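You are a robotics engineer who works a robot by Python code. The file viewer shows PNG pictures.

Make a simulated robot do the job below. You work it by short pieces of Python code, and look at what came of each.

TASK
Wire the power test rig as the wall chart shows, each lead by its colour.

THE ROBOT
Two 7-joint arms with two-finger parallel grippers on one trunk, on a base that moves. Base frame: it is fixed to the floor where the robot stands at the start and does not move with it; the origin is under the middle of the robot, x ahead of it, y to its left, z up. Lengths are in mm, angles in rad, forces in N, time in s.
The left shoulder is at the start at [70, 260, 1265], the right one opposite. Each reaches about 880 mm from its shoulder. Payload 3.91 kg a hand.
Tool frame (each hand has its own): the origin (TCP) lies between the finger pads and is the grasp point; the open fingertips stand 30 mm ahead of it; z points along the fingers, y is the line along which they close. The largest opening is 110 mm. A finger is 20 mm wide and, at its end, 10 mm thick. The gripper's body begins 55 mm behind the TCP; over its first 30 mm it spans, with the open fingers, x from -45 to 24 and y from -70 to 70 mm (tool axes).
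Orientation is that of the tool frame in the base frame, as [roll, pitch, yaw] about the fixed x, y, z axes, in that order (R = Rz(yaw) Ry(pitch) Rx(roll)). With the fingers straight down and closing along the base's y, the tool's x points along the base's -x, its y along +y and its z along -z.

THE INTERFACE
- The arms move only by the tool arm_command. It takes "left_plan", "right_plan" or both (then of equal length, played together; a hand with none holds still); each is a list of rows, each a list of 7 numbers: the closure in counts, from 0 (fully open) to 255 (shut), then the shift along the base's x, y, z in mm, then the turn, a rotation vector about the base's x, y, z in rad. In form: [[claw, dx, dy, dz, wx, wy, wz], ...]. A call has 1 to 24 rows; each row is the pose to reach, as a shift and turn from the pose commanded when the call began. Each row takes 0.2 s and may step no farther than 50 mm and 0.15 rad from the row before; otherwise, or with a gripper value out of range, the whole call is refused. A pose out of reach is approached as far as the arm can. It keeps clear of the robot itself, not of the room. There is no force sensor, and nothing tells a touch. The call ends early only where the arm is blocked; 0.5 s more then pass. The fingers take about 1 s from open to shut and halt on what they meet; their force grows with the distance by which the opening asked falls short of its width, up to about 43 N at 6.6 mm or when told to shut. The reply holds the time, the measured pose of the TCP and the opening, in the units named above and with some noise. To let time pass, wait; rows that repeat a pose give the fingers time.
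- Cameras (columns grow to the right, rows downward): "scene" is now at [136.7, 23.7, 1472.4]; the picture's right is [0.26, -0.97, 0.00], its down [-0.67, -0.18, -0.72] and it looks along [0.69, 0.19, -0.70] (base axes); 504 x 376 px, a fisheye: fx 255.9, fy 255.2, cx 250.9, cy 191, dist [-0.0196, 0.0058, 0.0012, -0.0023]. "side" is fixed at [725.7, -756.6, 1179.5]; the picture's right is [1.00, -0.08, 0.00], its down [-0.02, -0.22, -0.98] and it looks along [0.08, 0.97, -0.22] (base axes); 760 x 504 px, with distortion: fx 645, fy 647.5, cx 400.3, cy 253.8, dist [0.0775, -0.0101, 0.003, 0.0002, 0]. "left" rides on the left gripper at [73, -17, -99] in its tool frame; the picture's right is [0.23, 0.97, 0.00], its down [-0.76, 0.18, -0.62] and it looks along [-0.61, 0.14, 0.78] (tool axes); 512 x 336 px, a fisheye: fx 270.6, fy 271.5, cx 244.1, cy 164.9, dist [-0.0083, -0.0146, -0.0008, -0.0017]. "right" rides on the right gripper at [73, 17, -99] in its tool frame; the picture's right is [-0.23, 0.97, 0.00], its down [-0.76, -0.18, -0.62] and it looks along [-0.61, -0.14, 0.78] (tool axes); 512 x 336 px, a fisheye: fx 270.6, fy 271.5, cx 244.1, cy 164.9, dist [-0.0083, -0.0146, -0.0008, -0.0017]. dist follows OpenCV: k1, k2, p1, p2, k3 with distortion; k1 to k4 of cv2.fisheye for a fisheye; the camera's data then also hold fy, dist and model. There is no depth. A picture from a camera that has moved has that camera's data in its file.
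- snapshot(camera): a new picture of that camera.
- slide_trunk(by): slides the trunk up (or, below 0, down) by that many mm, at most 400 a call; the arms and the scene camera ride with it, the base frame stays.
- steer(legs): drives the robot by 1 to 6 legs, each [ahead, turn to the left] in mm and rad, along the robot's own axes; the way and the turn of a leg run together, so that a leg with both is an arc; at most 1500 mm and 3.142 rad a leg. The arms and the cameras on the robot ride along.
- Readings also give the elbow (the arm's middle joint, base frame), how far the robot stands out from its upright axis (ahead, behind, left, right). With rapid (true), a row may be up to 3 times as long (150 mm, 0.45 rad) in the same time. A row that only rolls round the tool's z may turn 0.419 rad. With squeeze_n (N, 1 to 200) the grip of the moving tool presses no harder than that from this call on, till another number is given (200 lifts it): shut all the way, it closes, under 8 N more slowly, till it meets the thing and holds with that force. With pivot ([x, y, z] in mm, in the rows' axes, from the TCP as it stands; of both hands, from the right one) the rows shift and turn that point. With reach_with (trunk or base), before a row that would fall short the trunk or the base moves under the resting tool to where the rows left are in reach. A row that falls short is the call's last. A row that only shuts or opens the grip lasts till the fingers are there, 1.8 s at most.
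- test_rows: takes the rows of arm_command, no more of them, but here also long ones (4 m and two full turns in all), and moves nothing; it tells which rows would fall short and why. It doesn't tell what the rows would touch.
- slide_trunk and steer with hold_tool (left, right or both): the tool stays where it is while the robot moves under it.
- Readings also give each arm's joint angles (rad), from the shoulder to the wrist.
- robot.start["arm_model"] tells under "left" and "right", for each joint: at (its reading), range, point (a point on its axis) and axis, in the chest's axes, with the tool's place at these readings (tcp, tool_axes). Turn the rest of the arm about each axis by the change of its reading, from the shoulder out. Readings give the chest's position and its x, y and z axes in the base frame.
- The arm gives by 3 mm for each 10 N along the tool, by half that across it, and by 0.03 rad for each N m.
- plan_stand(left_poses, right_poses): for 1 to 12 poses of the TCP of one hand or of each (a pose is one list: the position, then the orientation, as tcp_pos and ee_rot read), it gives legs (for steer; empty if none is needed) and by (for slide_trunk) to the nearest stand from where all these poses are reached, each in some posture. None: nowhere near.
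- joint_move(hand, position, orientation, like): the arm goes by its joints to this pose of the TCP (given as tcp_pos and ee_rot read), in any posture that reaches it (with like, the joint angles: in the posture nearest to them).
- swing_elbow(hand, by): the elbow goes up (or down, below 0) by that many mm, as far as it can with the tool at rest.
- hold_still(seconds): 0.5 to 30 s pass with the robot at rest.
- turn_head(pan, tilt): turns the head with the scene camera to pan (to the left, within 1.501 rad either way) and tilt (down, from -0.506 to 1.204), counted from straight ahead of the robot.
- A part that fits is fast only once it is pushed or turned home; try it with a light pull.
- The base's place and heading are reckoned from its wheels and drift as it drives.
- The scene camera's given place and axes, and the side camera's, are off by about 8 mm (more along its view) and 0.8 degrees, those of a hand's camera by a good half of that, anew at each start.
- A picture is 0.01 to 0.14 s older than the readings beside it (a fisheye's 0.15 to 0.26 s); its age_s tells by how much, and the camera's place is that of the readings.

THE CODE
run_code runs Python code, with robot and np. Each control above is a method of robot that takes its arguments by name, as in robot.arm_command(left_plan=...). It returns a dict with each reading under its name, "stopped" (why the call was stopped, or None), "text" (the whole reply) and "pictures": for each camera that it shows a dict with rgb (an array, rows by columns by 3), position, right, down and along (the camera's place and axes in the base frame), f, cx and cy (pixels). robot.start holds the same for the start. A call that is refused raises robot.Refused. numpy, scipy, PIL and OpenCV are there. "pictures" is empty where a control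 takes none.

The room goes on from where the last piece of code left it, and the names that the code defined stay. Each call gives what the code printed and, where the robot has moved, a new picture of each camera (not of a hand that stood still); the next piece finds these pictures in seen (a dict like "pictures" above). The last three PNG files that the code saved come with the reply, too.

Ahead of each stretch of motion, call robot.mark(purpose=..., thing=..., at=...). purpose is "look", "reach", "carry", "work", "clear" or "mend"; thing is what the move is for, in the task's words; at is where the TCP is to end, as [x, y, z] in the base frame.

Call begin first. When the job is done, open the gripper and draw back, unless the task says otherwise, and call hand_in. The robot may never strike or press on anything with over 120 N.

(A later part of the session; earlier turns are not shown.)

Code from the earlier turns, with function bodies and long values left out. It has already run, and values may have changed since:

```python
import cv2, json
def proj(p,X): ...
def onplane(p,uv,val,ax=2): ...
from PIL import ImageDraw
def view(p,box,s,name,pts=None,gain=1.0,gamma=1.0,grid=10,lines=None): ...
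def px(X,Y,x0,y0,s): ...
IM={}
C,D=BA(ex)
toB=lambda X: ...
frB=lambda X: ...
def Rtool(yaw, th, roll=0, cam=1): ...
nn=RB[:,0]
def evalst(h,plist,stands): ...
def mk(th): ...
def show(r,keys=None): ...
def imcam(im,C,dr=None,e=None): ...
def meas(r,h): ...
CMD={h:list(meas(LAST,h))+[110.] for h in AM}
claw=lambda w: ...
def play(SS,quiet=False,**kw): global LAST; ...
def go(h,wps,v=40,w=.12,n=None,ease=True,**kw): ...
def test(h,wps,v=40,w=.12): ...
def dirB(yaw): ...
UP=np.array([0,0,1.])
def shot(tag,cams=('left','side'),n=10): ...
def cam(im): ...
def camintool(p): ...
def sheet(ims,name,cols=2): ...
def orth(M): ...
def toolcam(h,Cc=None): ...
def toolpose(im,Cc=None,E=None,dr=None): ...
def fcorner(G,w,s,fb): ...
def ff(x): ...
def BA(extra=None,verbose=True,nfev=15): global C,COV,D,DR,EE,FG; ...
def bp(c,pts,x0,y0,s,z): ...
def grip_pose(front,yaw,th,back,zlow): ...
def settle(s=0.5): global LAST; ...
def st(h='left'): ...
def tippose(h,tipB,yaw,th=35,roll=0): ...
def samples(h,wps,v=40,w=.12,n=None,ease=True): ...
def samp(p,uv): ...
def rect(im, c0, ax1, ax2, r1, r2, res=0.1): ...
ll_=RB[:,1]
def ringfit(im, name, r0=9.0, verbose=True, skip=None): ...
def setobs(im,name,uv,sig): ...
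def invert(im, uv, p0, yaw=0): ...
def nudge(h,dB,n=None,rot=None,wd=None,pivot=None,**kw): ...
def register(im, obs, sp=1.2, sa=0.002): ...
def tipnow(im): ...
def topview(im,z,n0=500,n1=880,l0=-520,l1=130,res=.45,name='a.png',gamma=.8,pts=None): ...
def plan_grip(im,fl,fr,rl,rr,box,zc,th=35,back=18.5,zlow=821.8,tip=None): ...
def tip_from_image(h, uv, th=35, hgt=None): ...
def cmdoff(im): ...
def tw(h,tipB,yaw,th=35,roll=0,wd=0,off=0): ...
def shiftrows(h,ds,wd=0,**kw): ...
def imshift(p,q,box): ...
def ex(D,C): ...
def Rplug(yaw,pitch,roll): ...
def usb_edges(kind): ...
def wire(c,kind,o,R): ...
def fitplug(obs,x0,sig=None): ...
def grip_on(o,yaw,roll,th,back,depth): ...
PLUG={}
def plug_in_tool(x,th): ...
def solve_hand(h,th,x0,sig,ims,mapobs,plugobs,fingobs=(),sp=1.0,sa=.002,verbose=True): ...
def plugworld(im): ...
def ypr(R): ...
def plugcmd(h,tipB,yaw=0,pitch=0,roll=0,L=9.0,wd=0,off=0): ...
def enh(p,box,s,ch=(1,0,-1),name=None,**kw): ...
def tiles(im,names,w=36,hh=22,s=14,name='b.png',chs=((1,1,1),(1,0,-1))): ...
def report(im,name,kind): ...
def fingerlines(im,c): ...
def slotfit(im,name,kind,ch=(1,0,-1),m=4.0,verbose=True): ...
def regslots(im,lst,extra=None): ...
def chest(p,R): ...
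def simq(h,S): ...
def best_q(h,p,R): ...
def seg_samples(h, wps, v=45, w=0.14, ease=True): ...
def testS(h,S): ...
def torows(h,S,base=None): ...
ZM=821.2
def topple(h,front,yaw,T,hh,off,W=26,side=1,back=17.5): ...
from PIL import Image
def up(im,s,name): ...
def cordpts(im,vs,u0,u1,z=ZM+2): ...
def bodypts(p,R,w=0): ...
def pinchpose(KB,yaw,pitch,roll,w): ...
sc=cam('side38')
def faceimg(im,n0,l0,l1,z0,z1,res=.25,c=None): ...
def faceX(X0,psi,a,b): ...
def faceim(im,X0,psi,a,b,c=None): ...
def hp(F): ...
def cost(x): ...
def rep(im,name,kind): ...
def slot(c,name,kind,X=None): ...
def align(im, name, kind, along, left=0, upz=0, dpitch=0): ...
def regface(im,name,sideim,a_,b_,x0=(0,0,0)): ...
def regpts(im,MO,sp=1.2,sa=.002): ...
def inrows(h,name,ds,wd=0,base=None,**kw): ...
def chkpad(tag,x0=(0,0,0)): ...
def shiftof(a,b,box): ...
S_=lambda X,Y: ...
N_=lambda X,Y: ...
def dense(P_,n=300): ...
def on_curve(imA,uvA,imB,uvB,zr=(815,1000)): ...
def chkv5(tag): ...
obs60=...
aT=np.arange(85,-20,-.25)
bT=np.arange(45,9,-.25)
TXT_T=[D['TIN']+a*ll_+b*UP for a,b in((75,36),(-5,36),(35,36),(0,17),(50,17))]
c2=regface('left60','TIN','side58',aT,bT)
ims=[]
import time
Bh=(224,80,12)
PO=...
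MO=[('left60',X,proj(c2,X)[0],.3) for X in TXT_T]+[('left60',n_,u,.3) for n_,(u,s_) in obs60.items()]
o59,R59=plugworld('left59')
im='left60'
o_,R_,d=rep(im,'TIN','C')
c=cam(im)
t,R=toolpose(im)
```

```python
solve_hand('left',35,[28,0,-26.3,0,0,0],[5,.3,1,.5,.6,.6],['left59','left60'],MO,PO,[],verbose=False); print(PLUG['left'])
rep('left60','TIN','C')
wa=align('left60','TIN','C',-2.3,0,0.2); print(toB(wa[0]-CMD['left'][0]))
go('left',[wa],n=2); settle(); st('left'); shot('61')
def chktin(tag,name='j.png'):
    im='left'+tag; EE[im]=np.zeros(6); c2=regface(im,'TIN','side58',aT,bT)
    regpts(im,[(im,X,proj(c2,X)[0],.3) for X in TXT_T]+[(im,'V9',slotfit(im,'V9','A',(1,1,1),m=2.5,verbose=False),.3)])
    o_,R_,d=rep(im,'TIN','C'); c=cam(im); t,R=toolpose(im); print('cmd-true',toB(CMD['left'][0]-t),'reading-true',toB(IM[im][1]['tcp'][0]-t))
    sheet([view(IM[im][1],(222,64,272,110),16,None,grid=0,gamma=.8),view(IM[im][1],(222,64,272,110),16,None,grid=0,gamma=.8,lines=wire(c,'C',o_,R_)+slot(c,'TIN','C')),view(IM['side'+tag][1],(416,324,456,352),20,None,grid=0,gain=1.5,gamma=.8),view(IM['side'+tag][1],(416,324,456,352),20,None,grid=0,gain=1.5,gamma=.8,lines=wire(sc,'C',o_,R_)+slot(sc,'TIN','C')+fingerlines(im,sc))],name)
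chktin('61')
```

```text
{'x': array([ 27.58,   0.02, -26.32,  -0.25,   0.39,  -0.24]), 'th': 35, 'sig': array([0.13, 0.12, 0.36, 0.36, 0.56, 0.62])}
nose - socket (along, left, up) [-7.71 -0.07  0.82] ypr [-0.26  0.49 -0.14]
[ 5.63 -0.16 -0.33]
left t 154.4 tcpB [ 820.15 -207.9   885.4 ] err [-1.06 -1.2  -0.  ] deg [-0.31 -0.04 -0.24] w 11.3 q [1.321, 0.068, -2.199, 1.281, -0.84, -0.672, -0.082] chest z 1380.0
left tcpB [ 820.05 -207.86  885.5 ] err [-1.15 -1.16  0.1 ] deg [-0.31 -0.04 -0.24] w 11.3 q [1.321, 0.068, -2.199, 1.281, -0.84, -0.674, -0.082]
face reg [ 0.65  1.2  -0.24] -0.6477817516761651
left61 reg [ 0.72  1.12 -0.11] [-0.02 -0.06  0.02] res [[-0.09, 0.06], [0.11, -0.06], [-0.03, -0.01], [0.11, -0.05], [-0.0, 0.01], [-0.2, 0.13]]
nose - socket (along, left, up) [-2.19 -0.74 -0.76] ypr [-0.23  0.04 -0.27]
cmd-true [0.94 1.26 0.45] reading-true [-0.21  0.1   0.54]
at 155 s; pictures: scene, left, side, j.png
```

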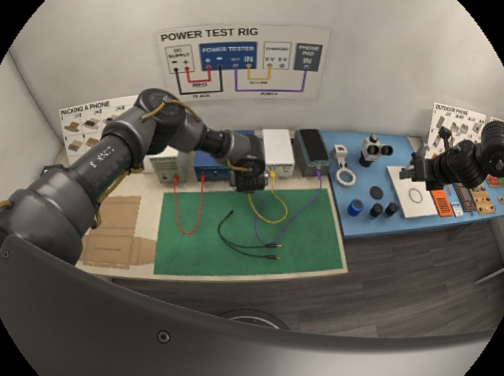

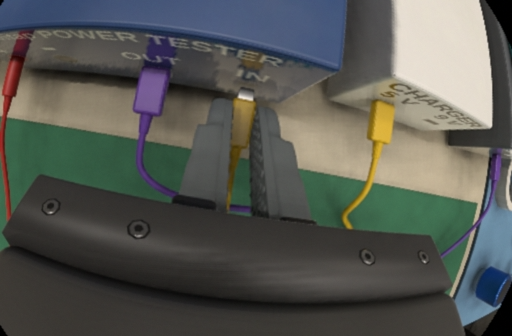

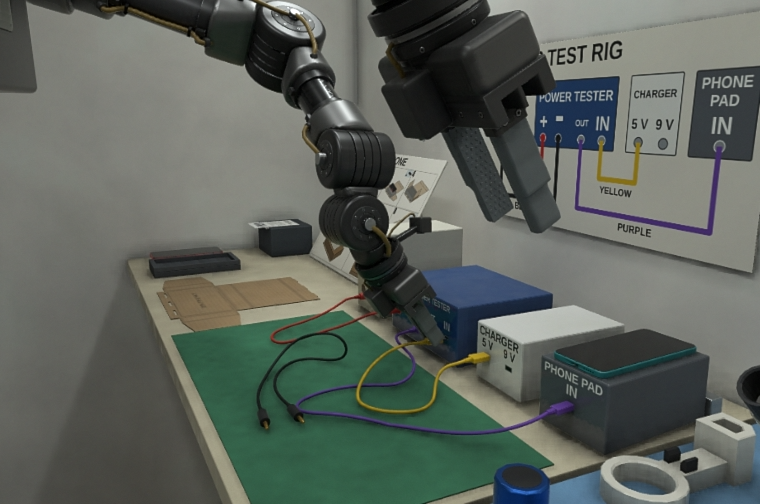

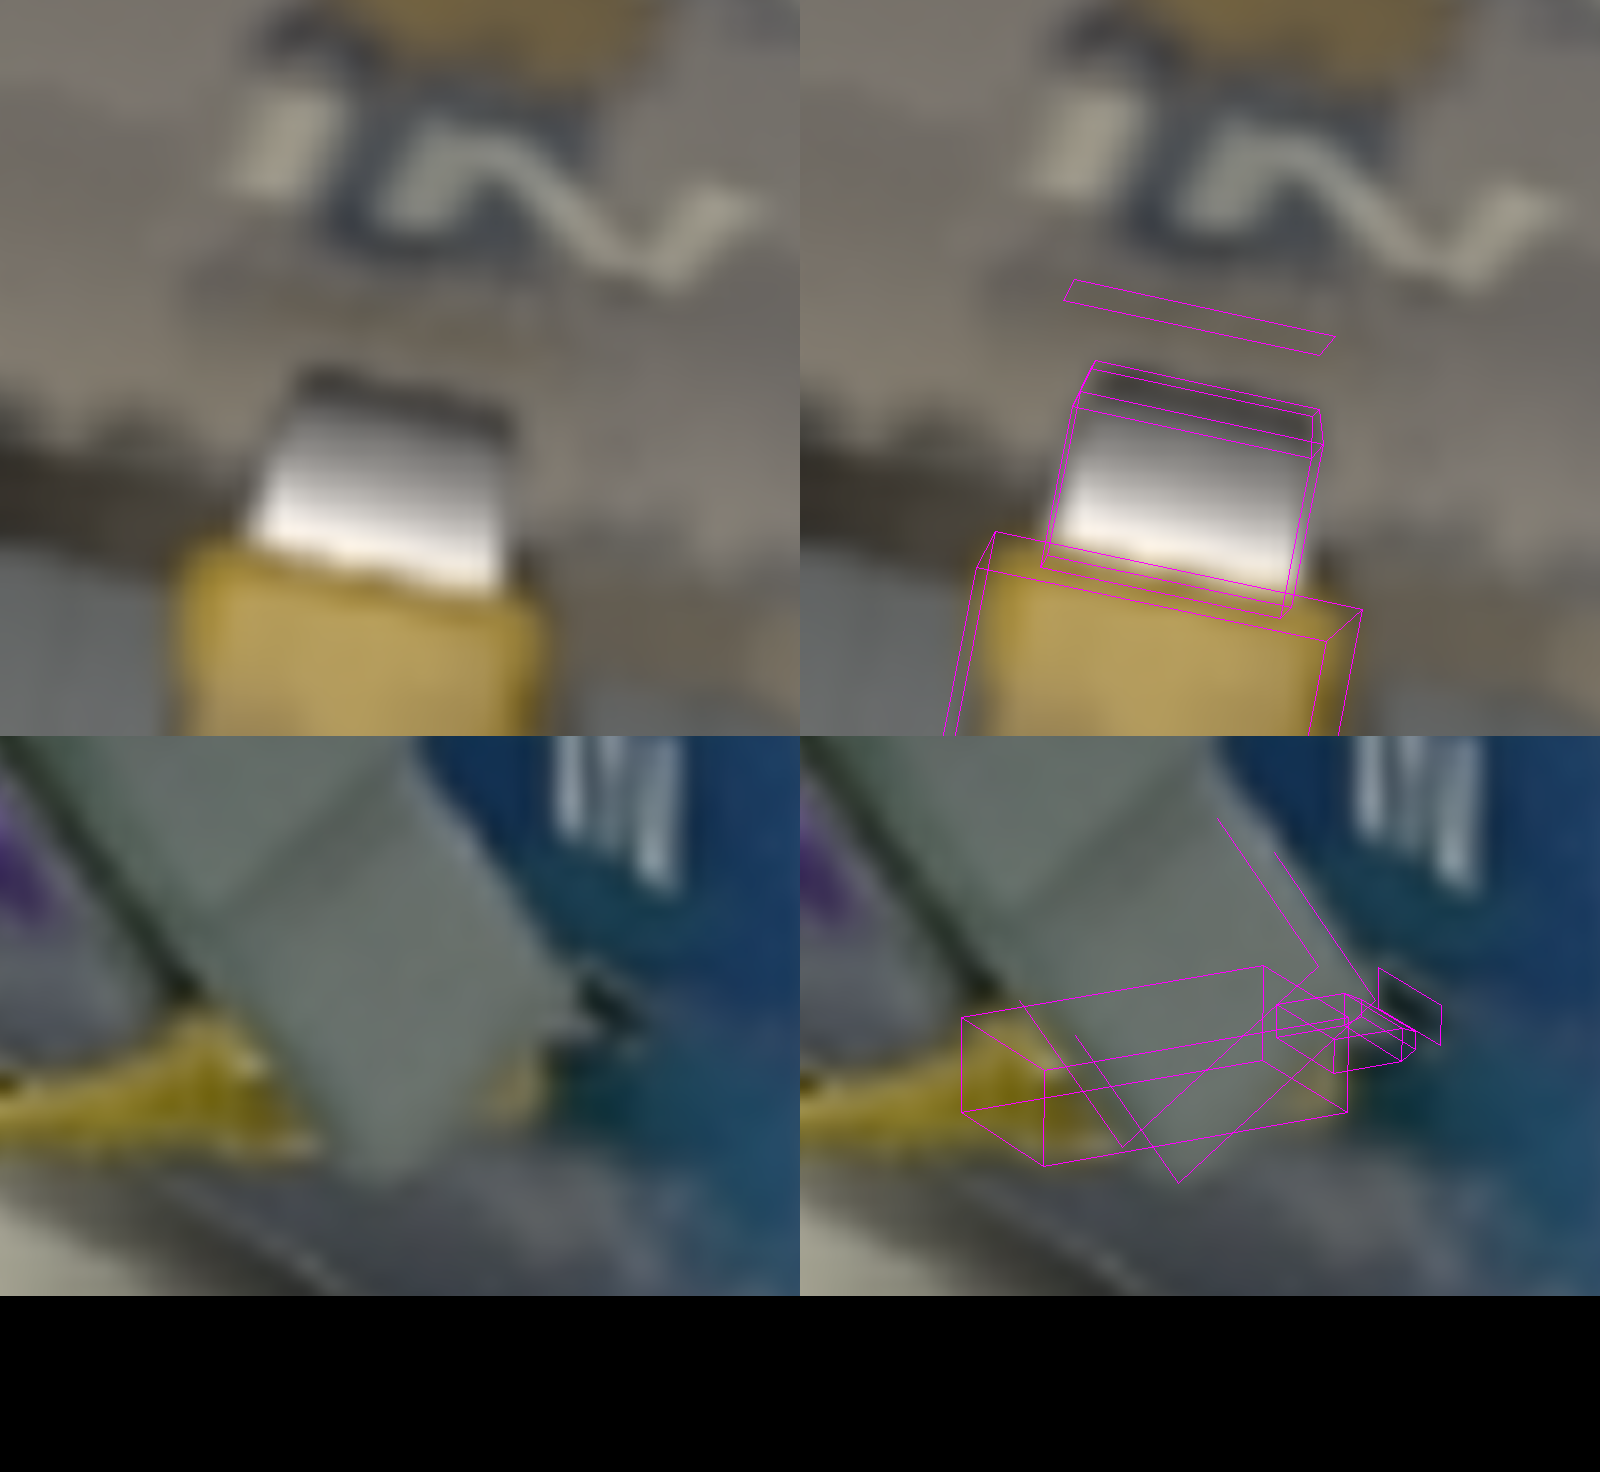

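```python
def sidecheck(a,b,pt=(0,14,15)):
    ta,Ra=toolpose('left'+a); tb,Rb=toolpose('left'+b); P_=np.array(pt,float)
    ua=proj(sc,ta+Ra@P_)[0]; ub=proj(sc,tb+Rb@P_)[0]; print('model shift',ub-ua)
    A=IM['side'+a][1]['rgbf']; B=IM['side'+b][1]['rgbf']
    for nm,ch,box in (('finger',(1,0,-1),(int(ua[0])-12,int(ua[1])-16,int(ua[0])+9,int(ua[1])+2)),('finger g',(1,1,1),(int(ua[0])-12,int(ua[1])-16,int(ua[0])+9,int(ua[1])+2)),('plug',(.5,.5,-1),(int(ua[0])-14,int(ua[1])+2,int(ua[0])+4,int(ua[1])+16))):
        x0,y0,x1,y1=box; W=np.array([[1,0,x0+(ub-ua)[0]],[0,1,y0+(ub-ua)[1]]],np.float32)
        cc,W=cv2.findTransformECC((A@np.array(ch,float)).astype(np.float32)[y0:y1,x0:x1],(B@np.array(ch,float)).astype(np.float32),W,cv2.MOTION_TRANSLATION,(3,100,1e-6),None,1); print(nm,W[:,2]-[x0,y0],round(cc,3))
sidecheck('60','61')
u=proj(sc,D['TIN'])[0]; print([proj(sc,D['TIN']+e)[0]-u for e in (nn,ll_,UP)])
```

```text
model shift [3.69 0.46]
finger [ 3.33 -0.07] 0.987
finger g [ 2.87 -0.63] 0.894
plug [3.84 0.16] 0.992
[array([ 0.59, -0.1 ]), array([-0.35, -0.21]), array([ 0.01, -0.66])]
at 155 s; pictures: none, as the robot has not moved
```

```python
robot.mark(purpose='work',thing='yellow lead, small plug into tester IN',at=(CMD['left'][0]+9*nn).round(0).tolist())
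inrows('left','TIN',[(.4,.75,.55),(1.8,.75,.55),(4.3,.75,.55),(7.3,.75,.55)])
settle(); st('left'); shot('62'); chktin('62')
```

```text
left t 156.1 tcpB [ 824.21 -207.72  886.4 ] err [-4.29 -1.77  0.45] deg [-0.22  0.19 -0.34] w 11.3 q [1.311, 0.073, -2.176, 1.255, -0.836, -0.663, -0.12] chest z 1379.5
left tcpB [ 824.18 -207.81  886.4 ] err [-4.33 -1.87  0.45] deg [-0.22  0.19 -0.34] w 11.3 q [1.311, 0.073, -2.176, 1.255, -0.836, -0.663, -0.12]
face reg [ 0.39 -0.11 -0.62] -0.6001990723359407
left62 reg [ 0.56 -0.15 -0.34] [ 0.02 -0.1  -0.03] res [[-0.12, -0.01], [0.15, 0.0], [-0.07, -0.03], [0.16, 0.03], [-0.01, 0.0], [-0.27, -0.04]]
nose - socket (along, left, up) [ 1.86 -0.8   0.21] ypr [-0.23 -0.32 -0.12]
cmd-true [ 4.03  2.15 -0.19] reading-true [-0.3   0.28  0.26]
at 157 s; pictures: scene, left, side, j.png
```

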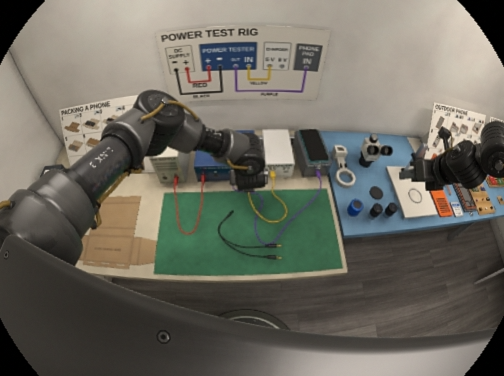

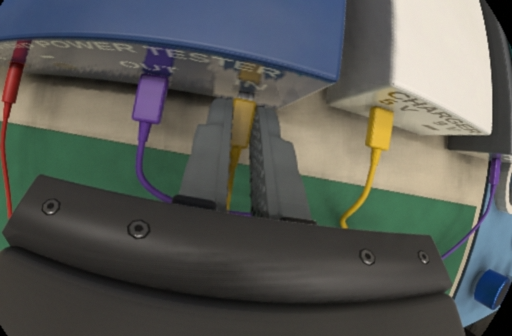

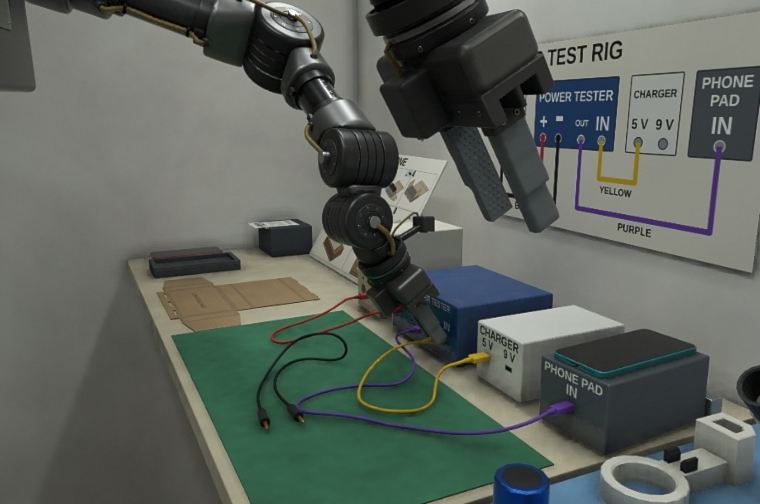

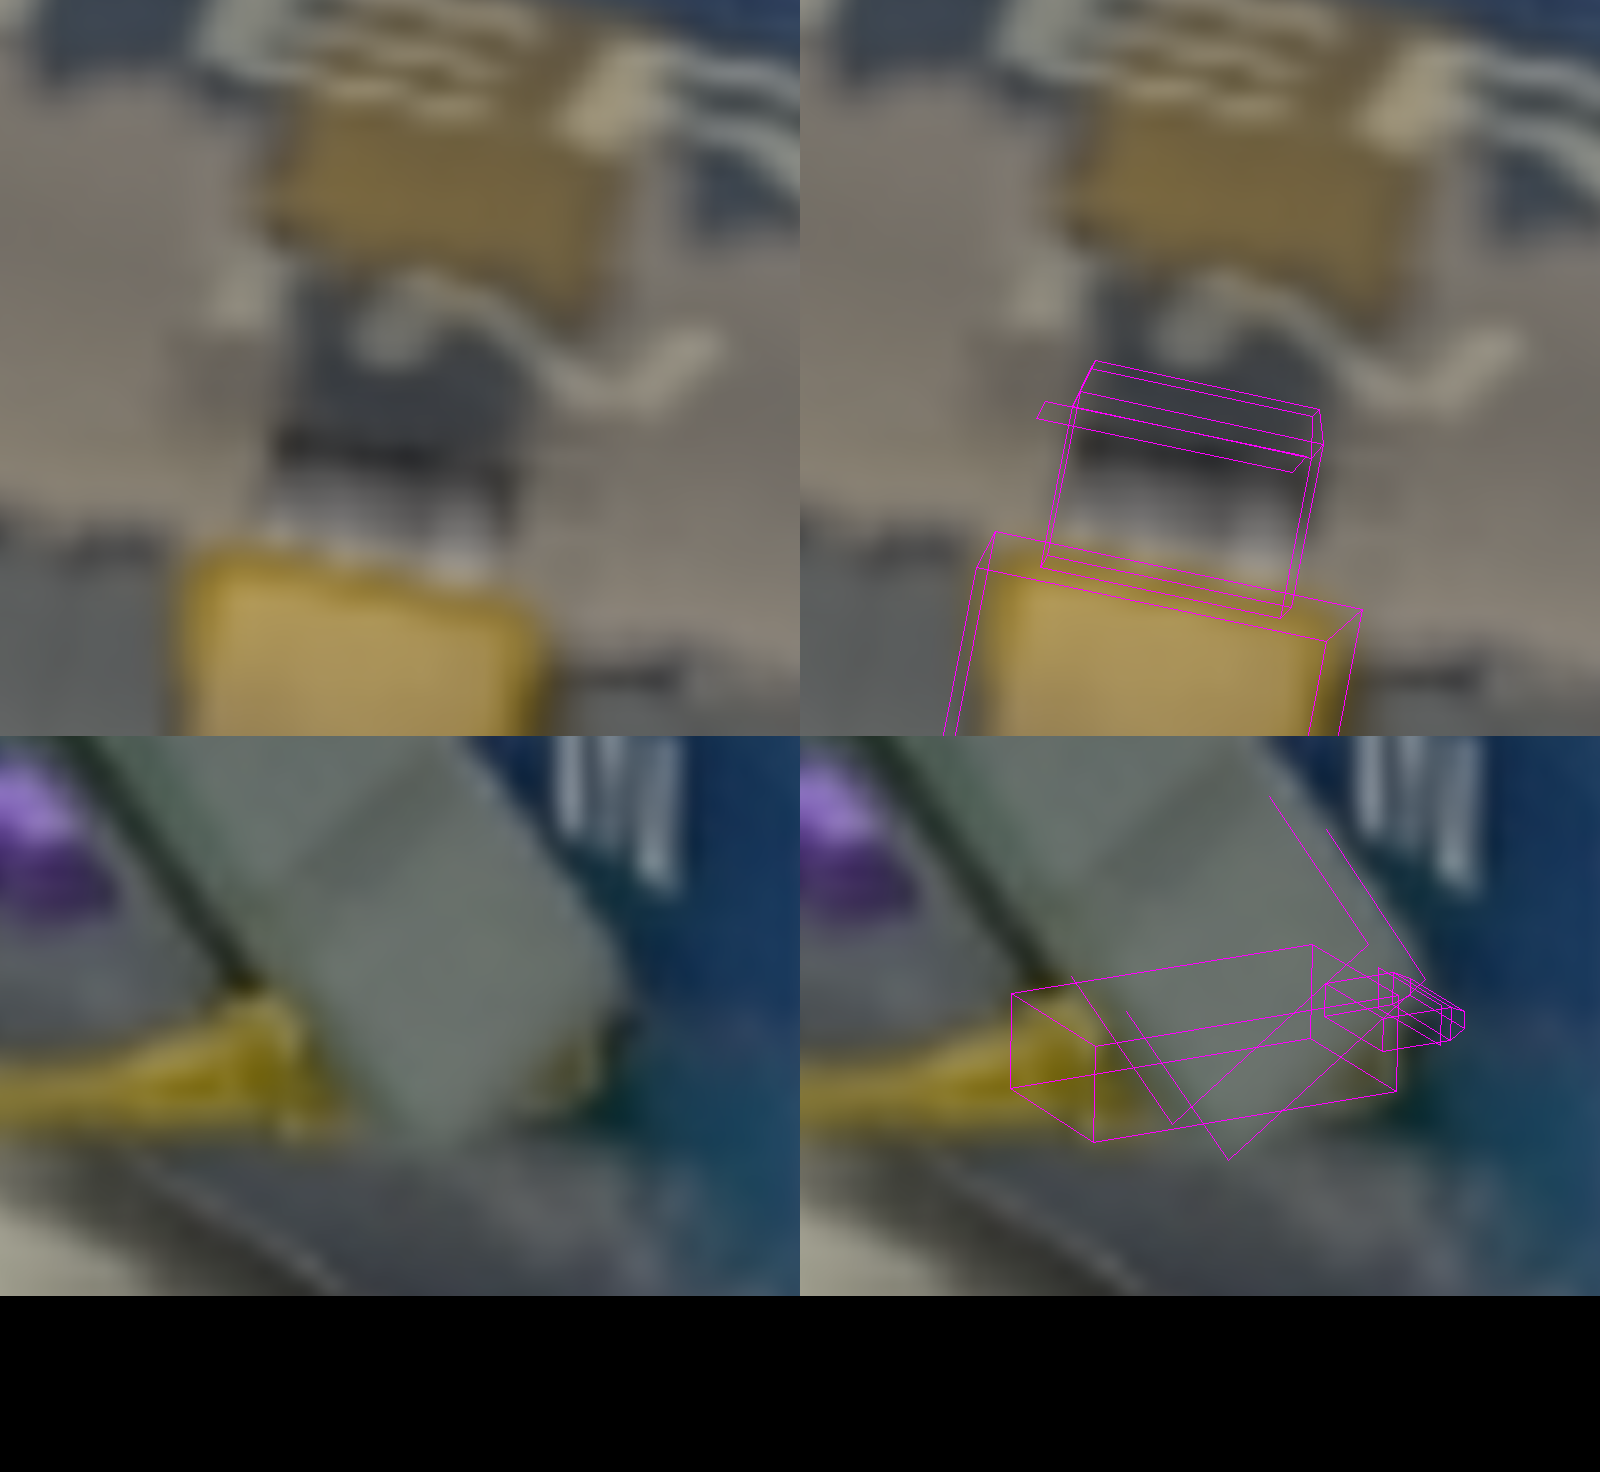

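```python
inrows('left','TIN',[(2.2,-.3,0),(4.6,-.4,-.1),(6.8,-.4,-.2),(8.6,-.4,-.3)])
shot('63'); chktin('63'); print('tester shift px',shiftof('side58','side63',(452,270,550,350)))
```

```text
left t 157.6 tcpB [ 829.14 -207.57  886.2 ] err [-7.97 -1.22  0.55] deg [-0.07  0.54 -0.07] w 11.3 q [1.309, 0.072, -2.173, 1.225, -0.829, -0.637, -0.14] chest z 1380.0
face reg [-0.23  0.15  0.1 ] -0.4980680594166882
left63 reg [0.02 0.09 0.43] [ 0.02 -0.15 -0.03] res [[-0.14, 0.0], [0.17, 0.0], [-0.09, -0.03], [0.2, 0.03], [-0.0, 0.0], [-0.37, -0.03]]
nose - socket (along, left, up) [ 6.51 -0.48  0.02] ypr [ 0.13 -0.75  0.08]
cmd-true [ 7.77  1.74 -0.56] reading-true [-0.2   0.52 -0.01]
tester shift px (array([ 0.07, -0.03]), 0.999)
at 158 s; pictures: scene, left, side, j.png
```

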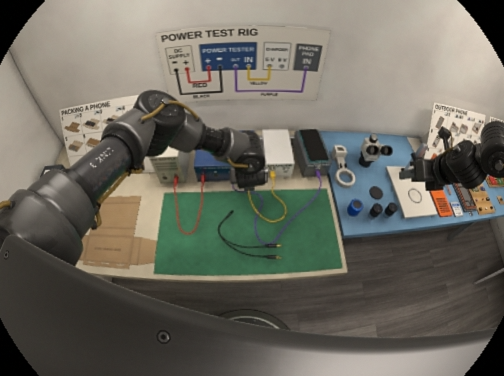

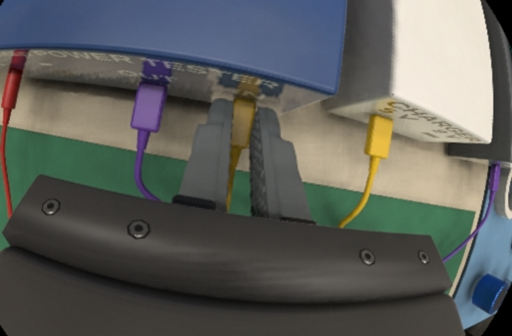

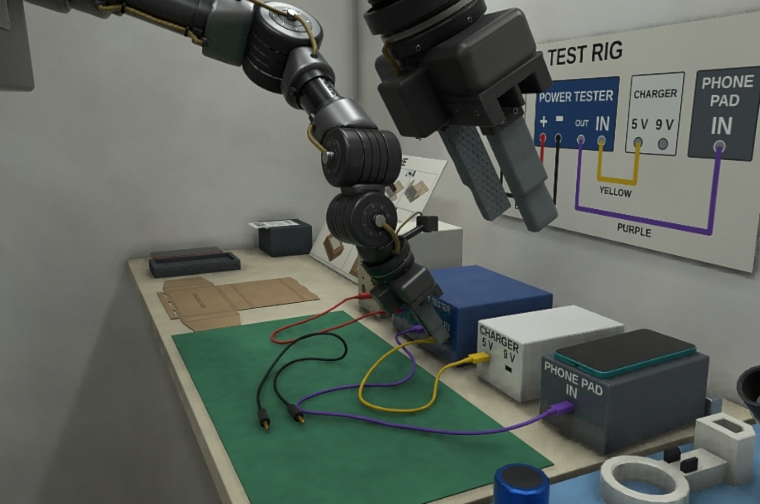

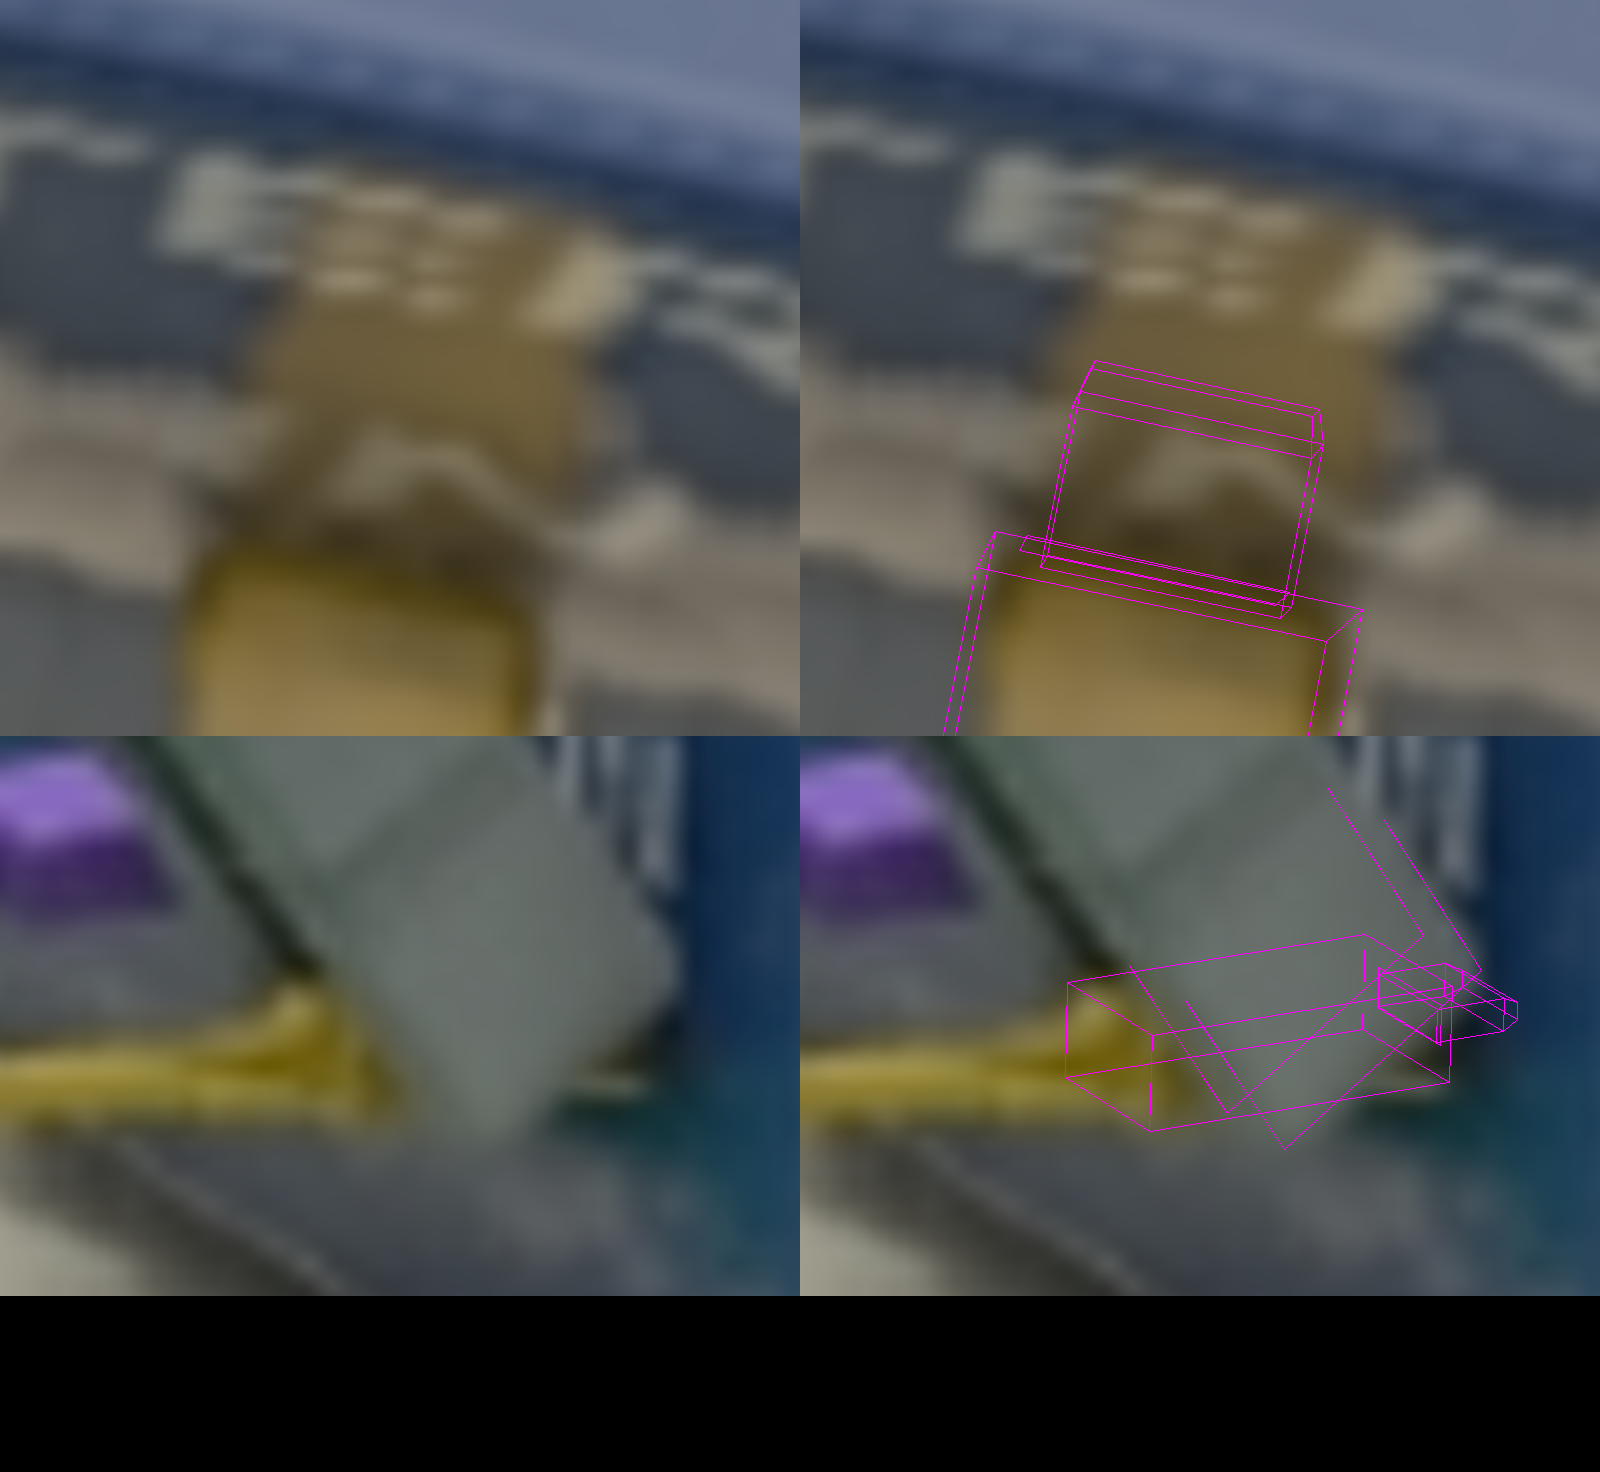

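```python
inrows('left','TIN',[(-3.5,0,.3),(-7,0,.6),(-8.5,0,.7)])
settle(); st('left'); shot('64',cams=('left','side','scene','right')); chktin('64')
view(IM['side64'][1],(240,320,400,445),9,'a.png',grid=0,gamma=.8); topview('scene64',ZM+4,500,880,-420,130,.4,'b.png')
```

```text
left t 159.0 tcpB [ 828.86 -207.45  885.9 ] err [ 0.25 -1.11 -0.45] deg [-0.17  0.14  0.09] w 11.3 q [1.309, 0.077, -2.173, 1.246, -0.831, -0.663, -0.127] chest z 1381.3
left tcpB [ 828.8  -207.32  885.9 ] err [ 0.2  -0.98 -0.45] deg [-0.27  0.14 -0.03] w 11.2 q [1.311, 0.077, -2.175, 1.248, -0.829, -0.663, -0.127]
face reg [ 0.28  1.13 -0.19] -0.5233623762655353
left64 reg [0.47 1.04 0.08] [ 0.   -0.11 -0.04] res [[-0.13, -0.01], [0.15, 0.03], [-0.07, -0.01], [0.17, 0.04], [-0.01, -0.0], [-0.28, -0.06]]
nose - socket (along, left, up) [ 6.54 -0.5   0.28] ypr [-0.04 -0.02 -0.26]
cmd-true [-0.42  1.5   0.32] reading-true [-0.22  0.52 -0.13]
at 160 s; pictures: scene, side, j.png, a.png, b.png
```

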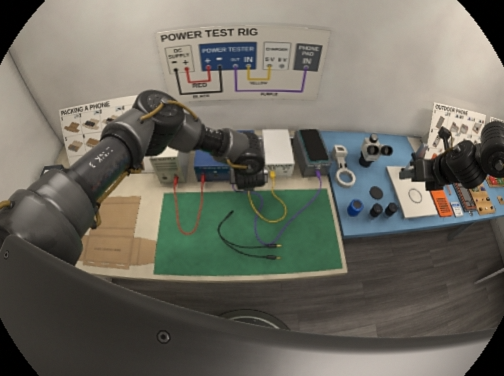

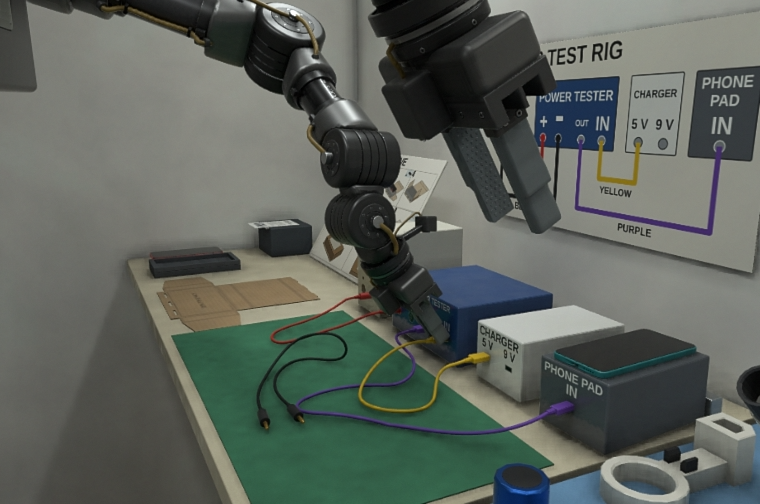

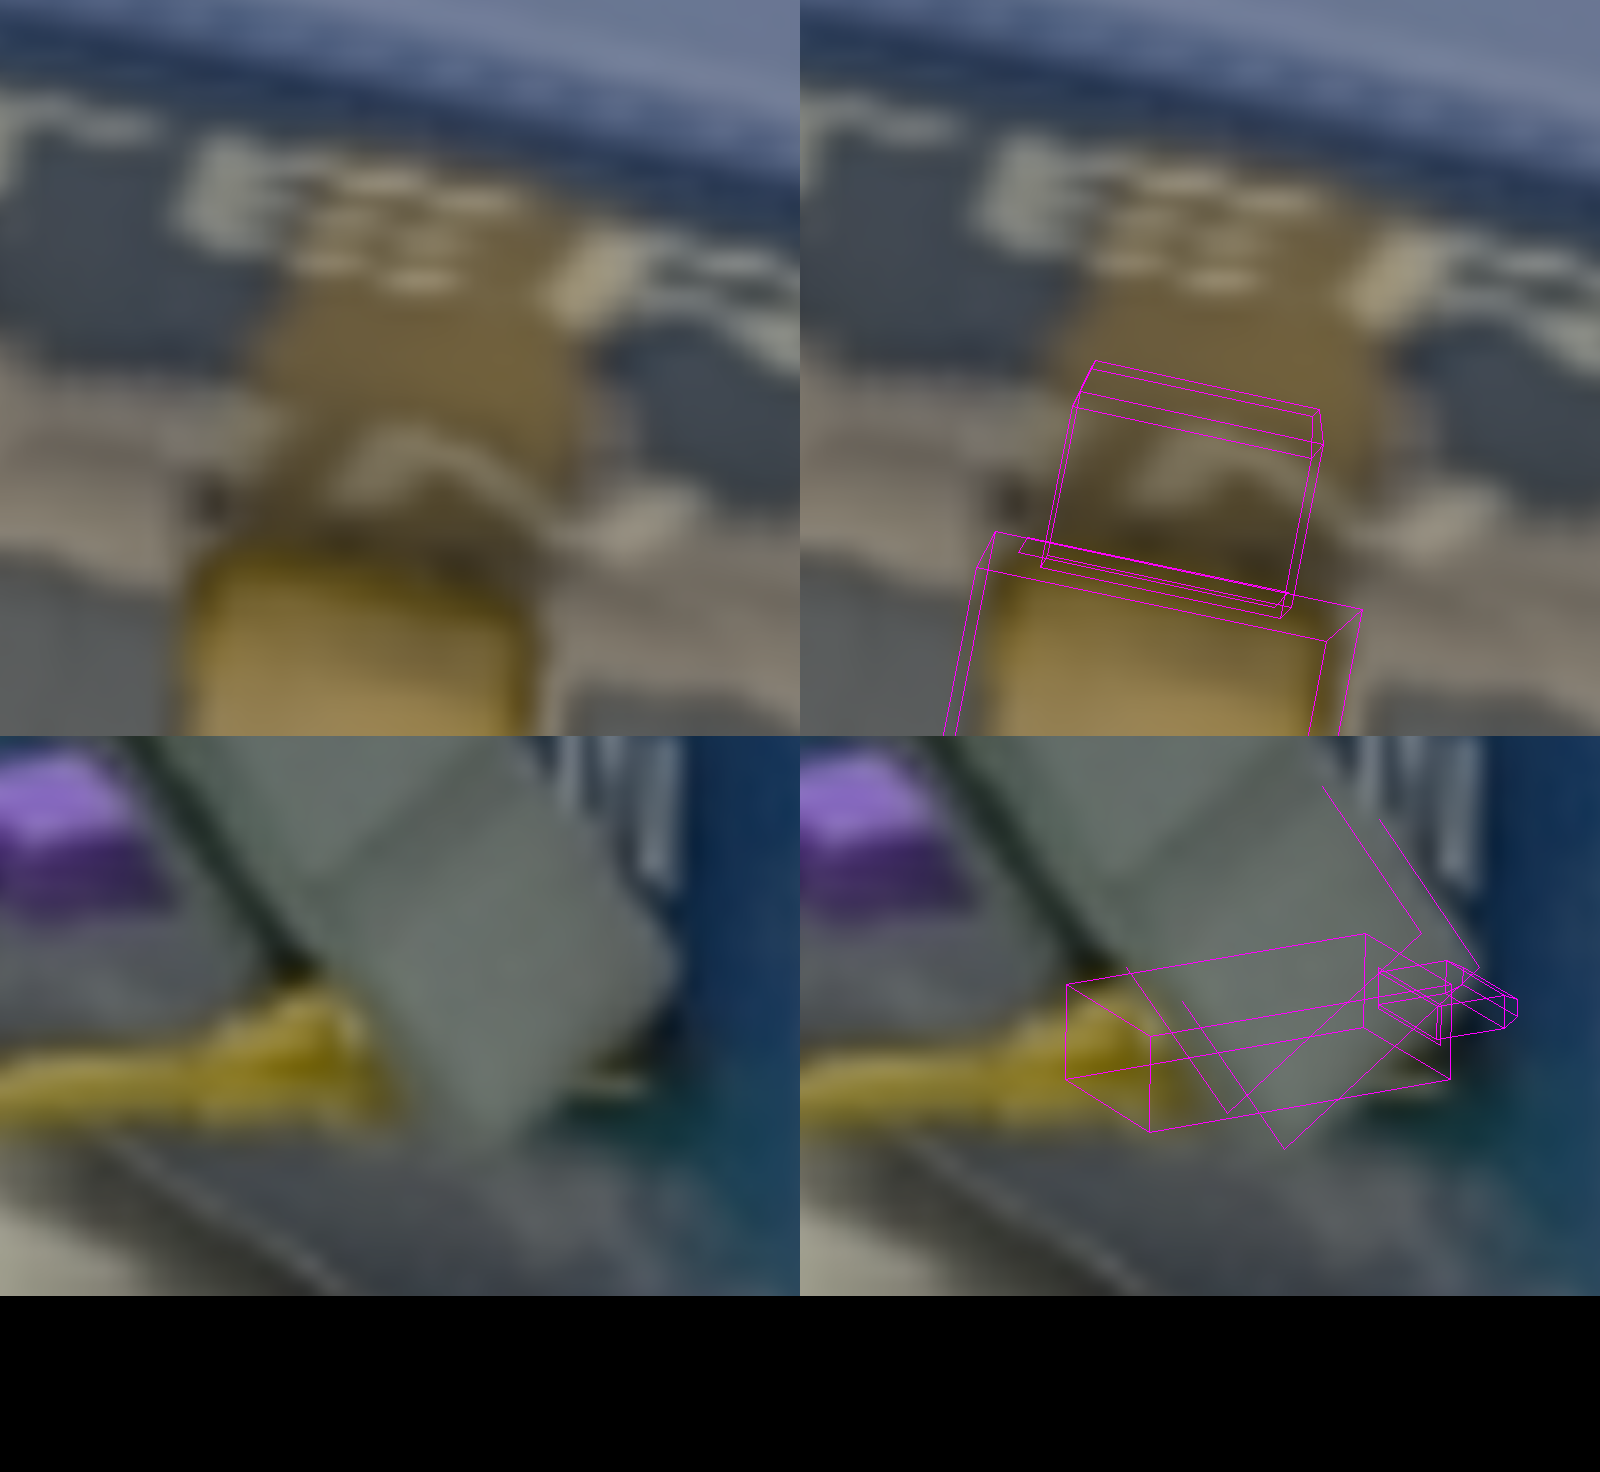

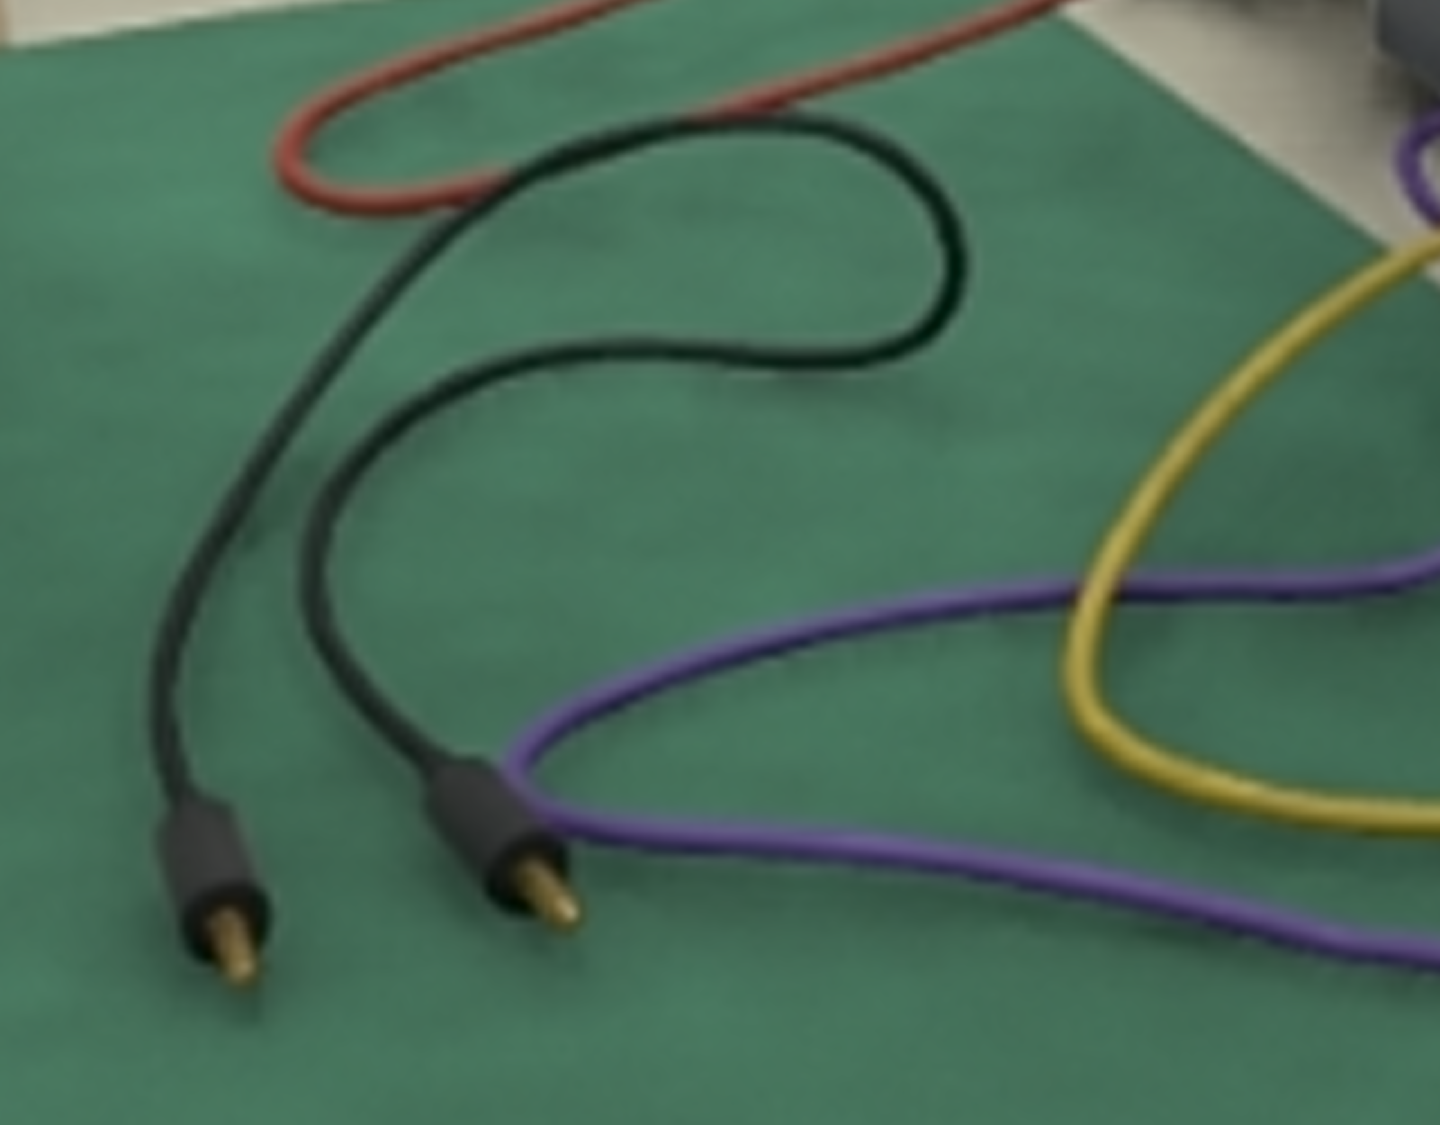

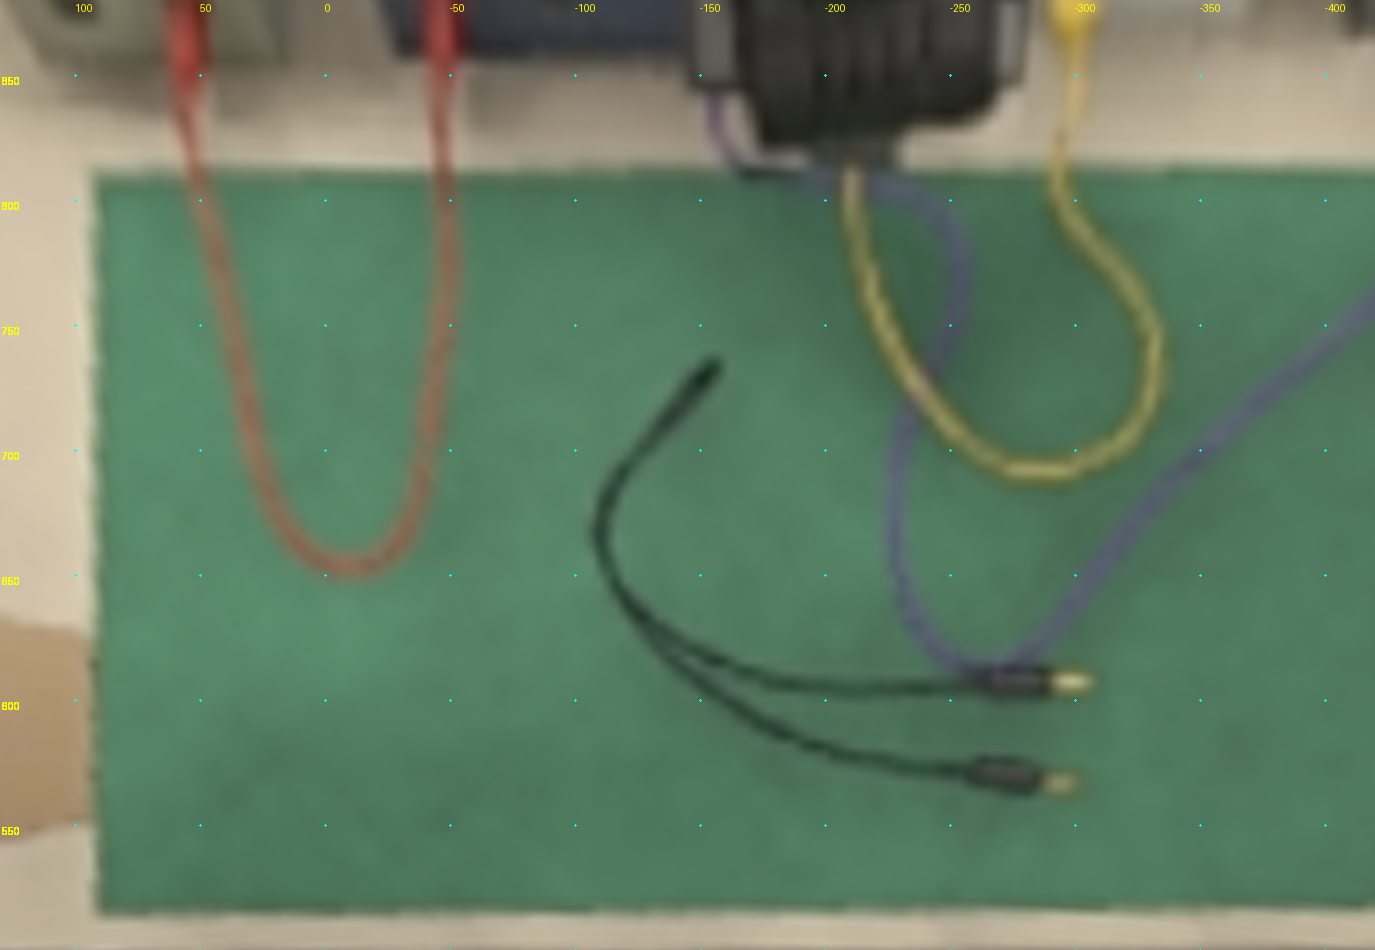

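```python
S_=lambda X,Y:px(X,Y,240,320,9)
for nm,q,z in [('k1 front',(225,922),826.9),('k1 tip',(240,972),827.6),('k2 front',(527,872),826.9),('k2 tip',(570,915),827.6),('k1 rear',(188,818),826.7),('k2 rear',(455,780),826.7)]:
    print(nm,toB(onplane(sc,[S_(*q)],z)[0]))
pk,Rk=grip_pose(frB([567,-284,826.8]),-96,35,18.7,822.2)
p,R,_=CMD['left']; p=p+1.2*nn
wk=[(p-35*R[:,2],R,24),(frB([700,-225,935]),Rtool(-45,35),24),(pk+frB([0,0,25]),Rk,23)]
test('left',wk+[(pk,Rk,23)],40,.13); print(np.round(simq('left',samples('left',wk,40,.13))[-1][0],2))
```

```text
k1 front [ 567.88 -282.55  826.9 ]
k1 tip [ 565.69 -297.92  827.6 ]
k2 front [ 606.68 -287.1   826.9 ]
k2 tip [ 607.49 -302.47  827.6 ]
k1 rear [ 571.37 -250.92  826.7 ]
k2 rear [ 606.45 -256.39  826.7 ]
19 every row is in reach
[ 1.02  0.41 -1.92  1.8  -0.42 -0.44 -2.03]
at 160 s; pictures: scene, side
```

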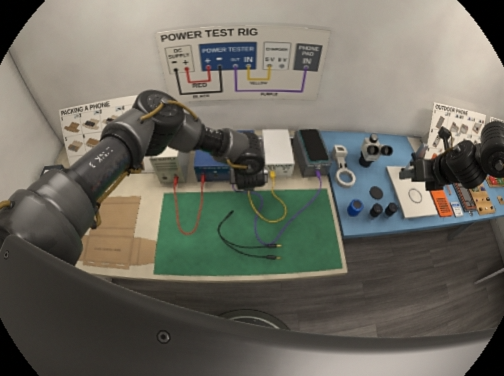

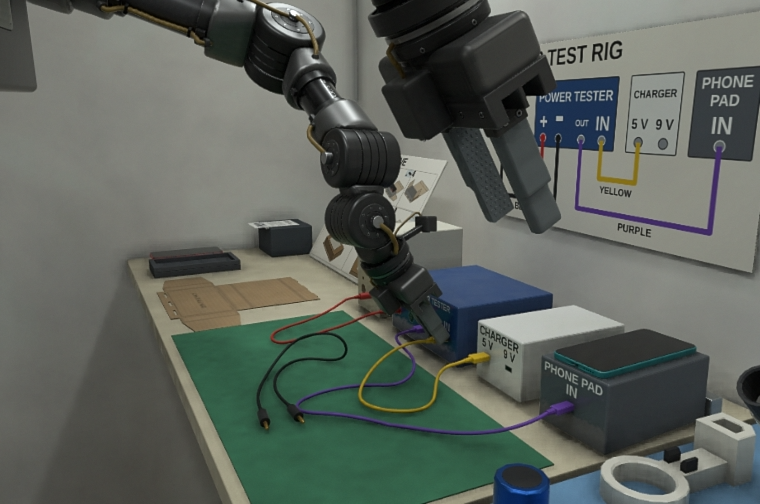

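```python
robot.mark(purpose='clear',thing='yellow lead, small plug',at=wk[0][0].round(0).tolist())
play({'left':[(p,R,0),(p,R,24)]})
wk=[(p-35*R[:,2],R,24),(frB([700,-225,935]),Rtool(-45,35),24),(pk+frB([0,0,22]),Rk,24)]
robot.mark(purpose='reach',thing='black lead, first plug',at=pk.round(0).tolist())
go('left',wk,v=40,w=.135); settle(); st('left')
shot('65'); c=cam('left65')
sheet([view(IM['left65'][1],(170,55,290,175),8,None,grid=0,gamma=.7),view(IM['side65'][1],(420,324,466,354),20,None,grid=0,gain=1.3,gamma=.8,lines=wire(sc,'C',D['TIN']-.5*nn,Rplug(0,0,0)))],'a.png')
```

```text
left t 161.2 tcpB [ 829.93 -207.46  887.3 ] err [ 0.13 -1.12  0.95] deg [ 0.21 -0.03 -0.1 ] w 24.1 q [1.309, 0.072, -2.173, 1.239, -0.84, -0.66, -0.129] chest z 1381.3
left t 165.3 tcpB [ 568.17 -255.52  875.  ] err [-1.7   1.14  1.3 ] deg [-0.07 -0.07 -0.  ] w 24.1 q [1.162, 0.33, -2.171, 1.81, -0.243, -0.424, -1.918] chest z 1380.6
left tcpB [ 568.32 -255.69  875.1 ] err [-1.55  0.98  1.4 ] deg [-0.02 -0.12  0.32] w 24.1 q [1.162, 0.33, -2.171, 1.81, -0.243, -0.424, -1.916]
at 166 s; pictures: scene, left, side, a.png
```

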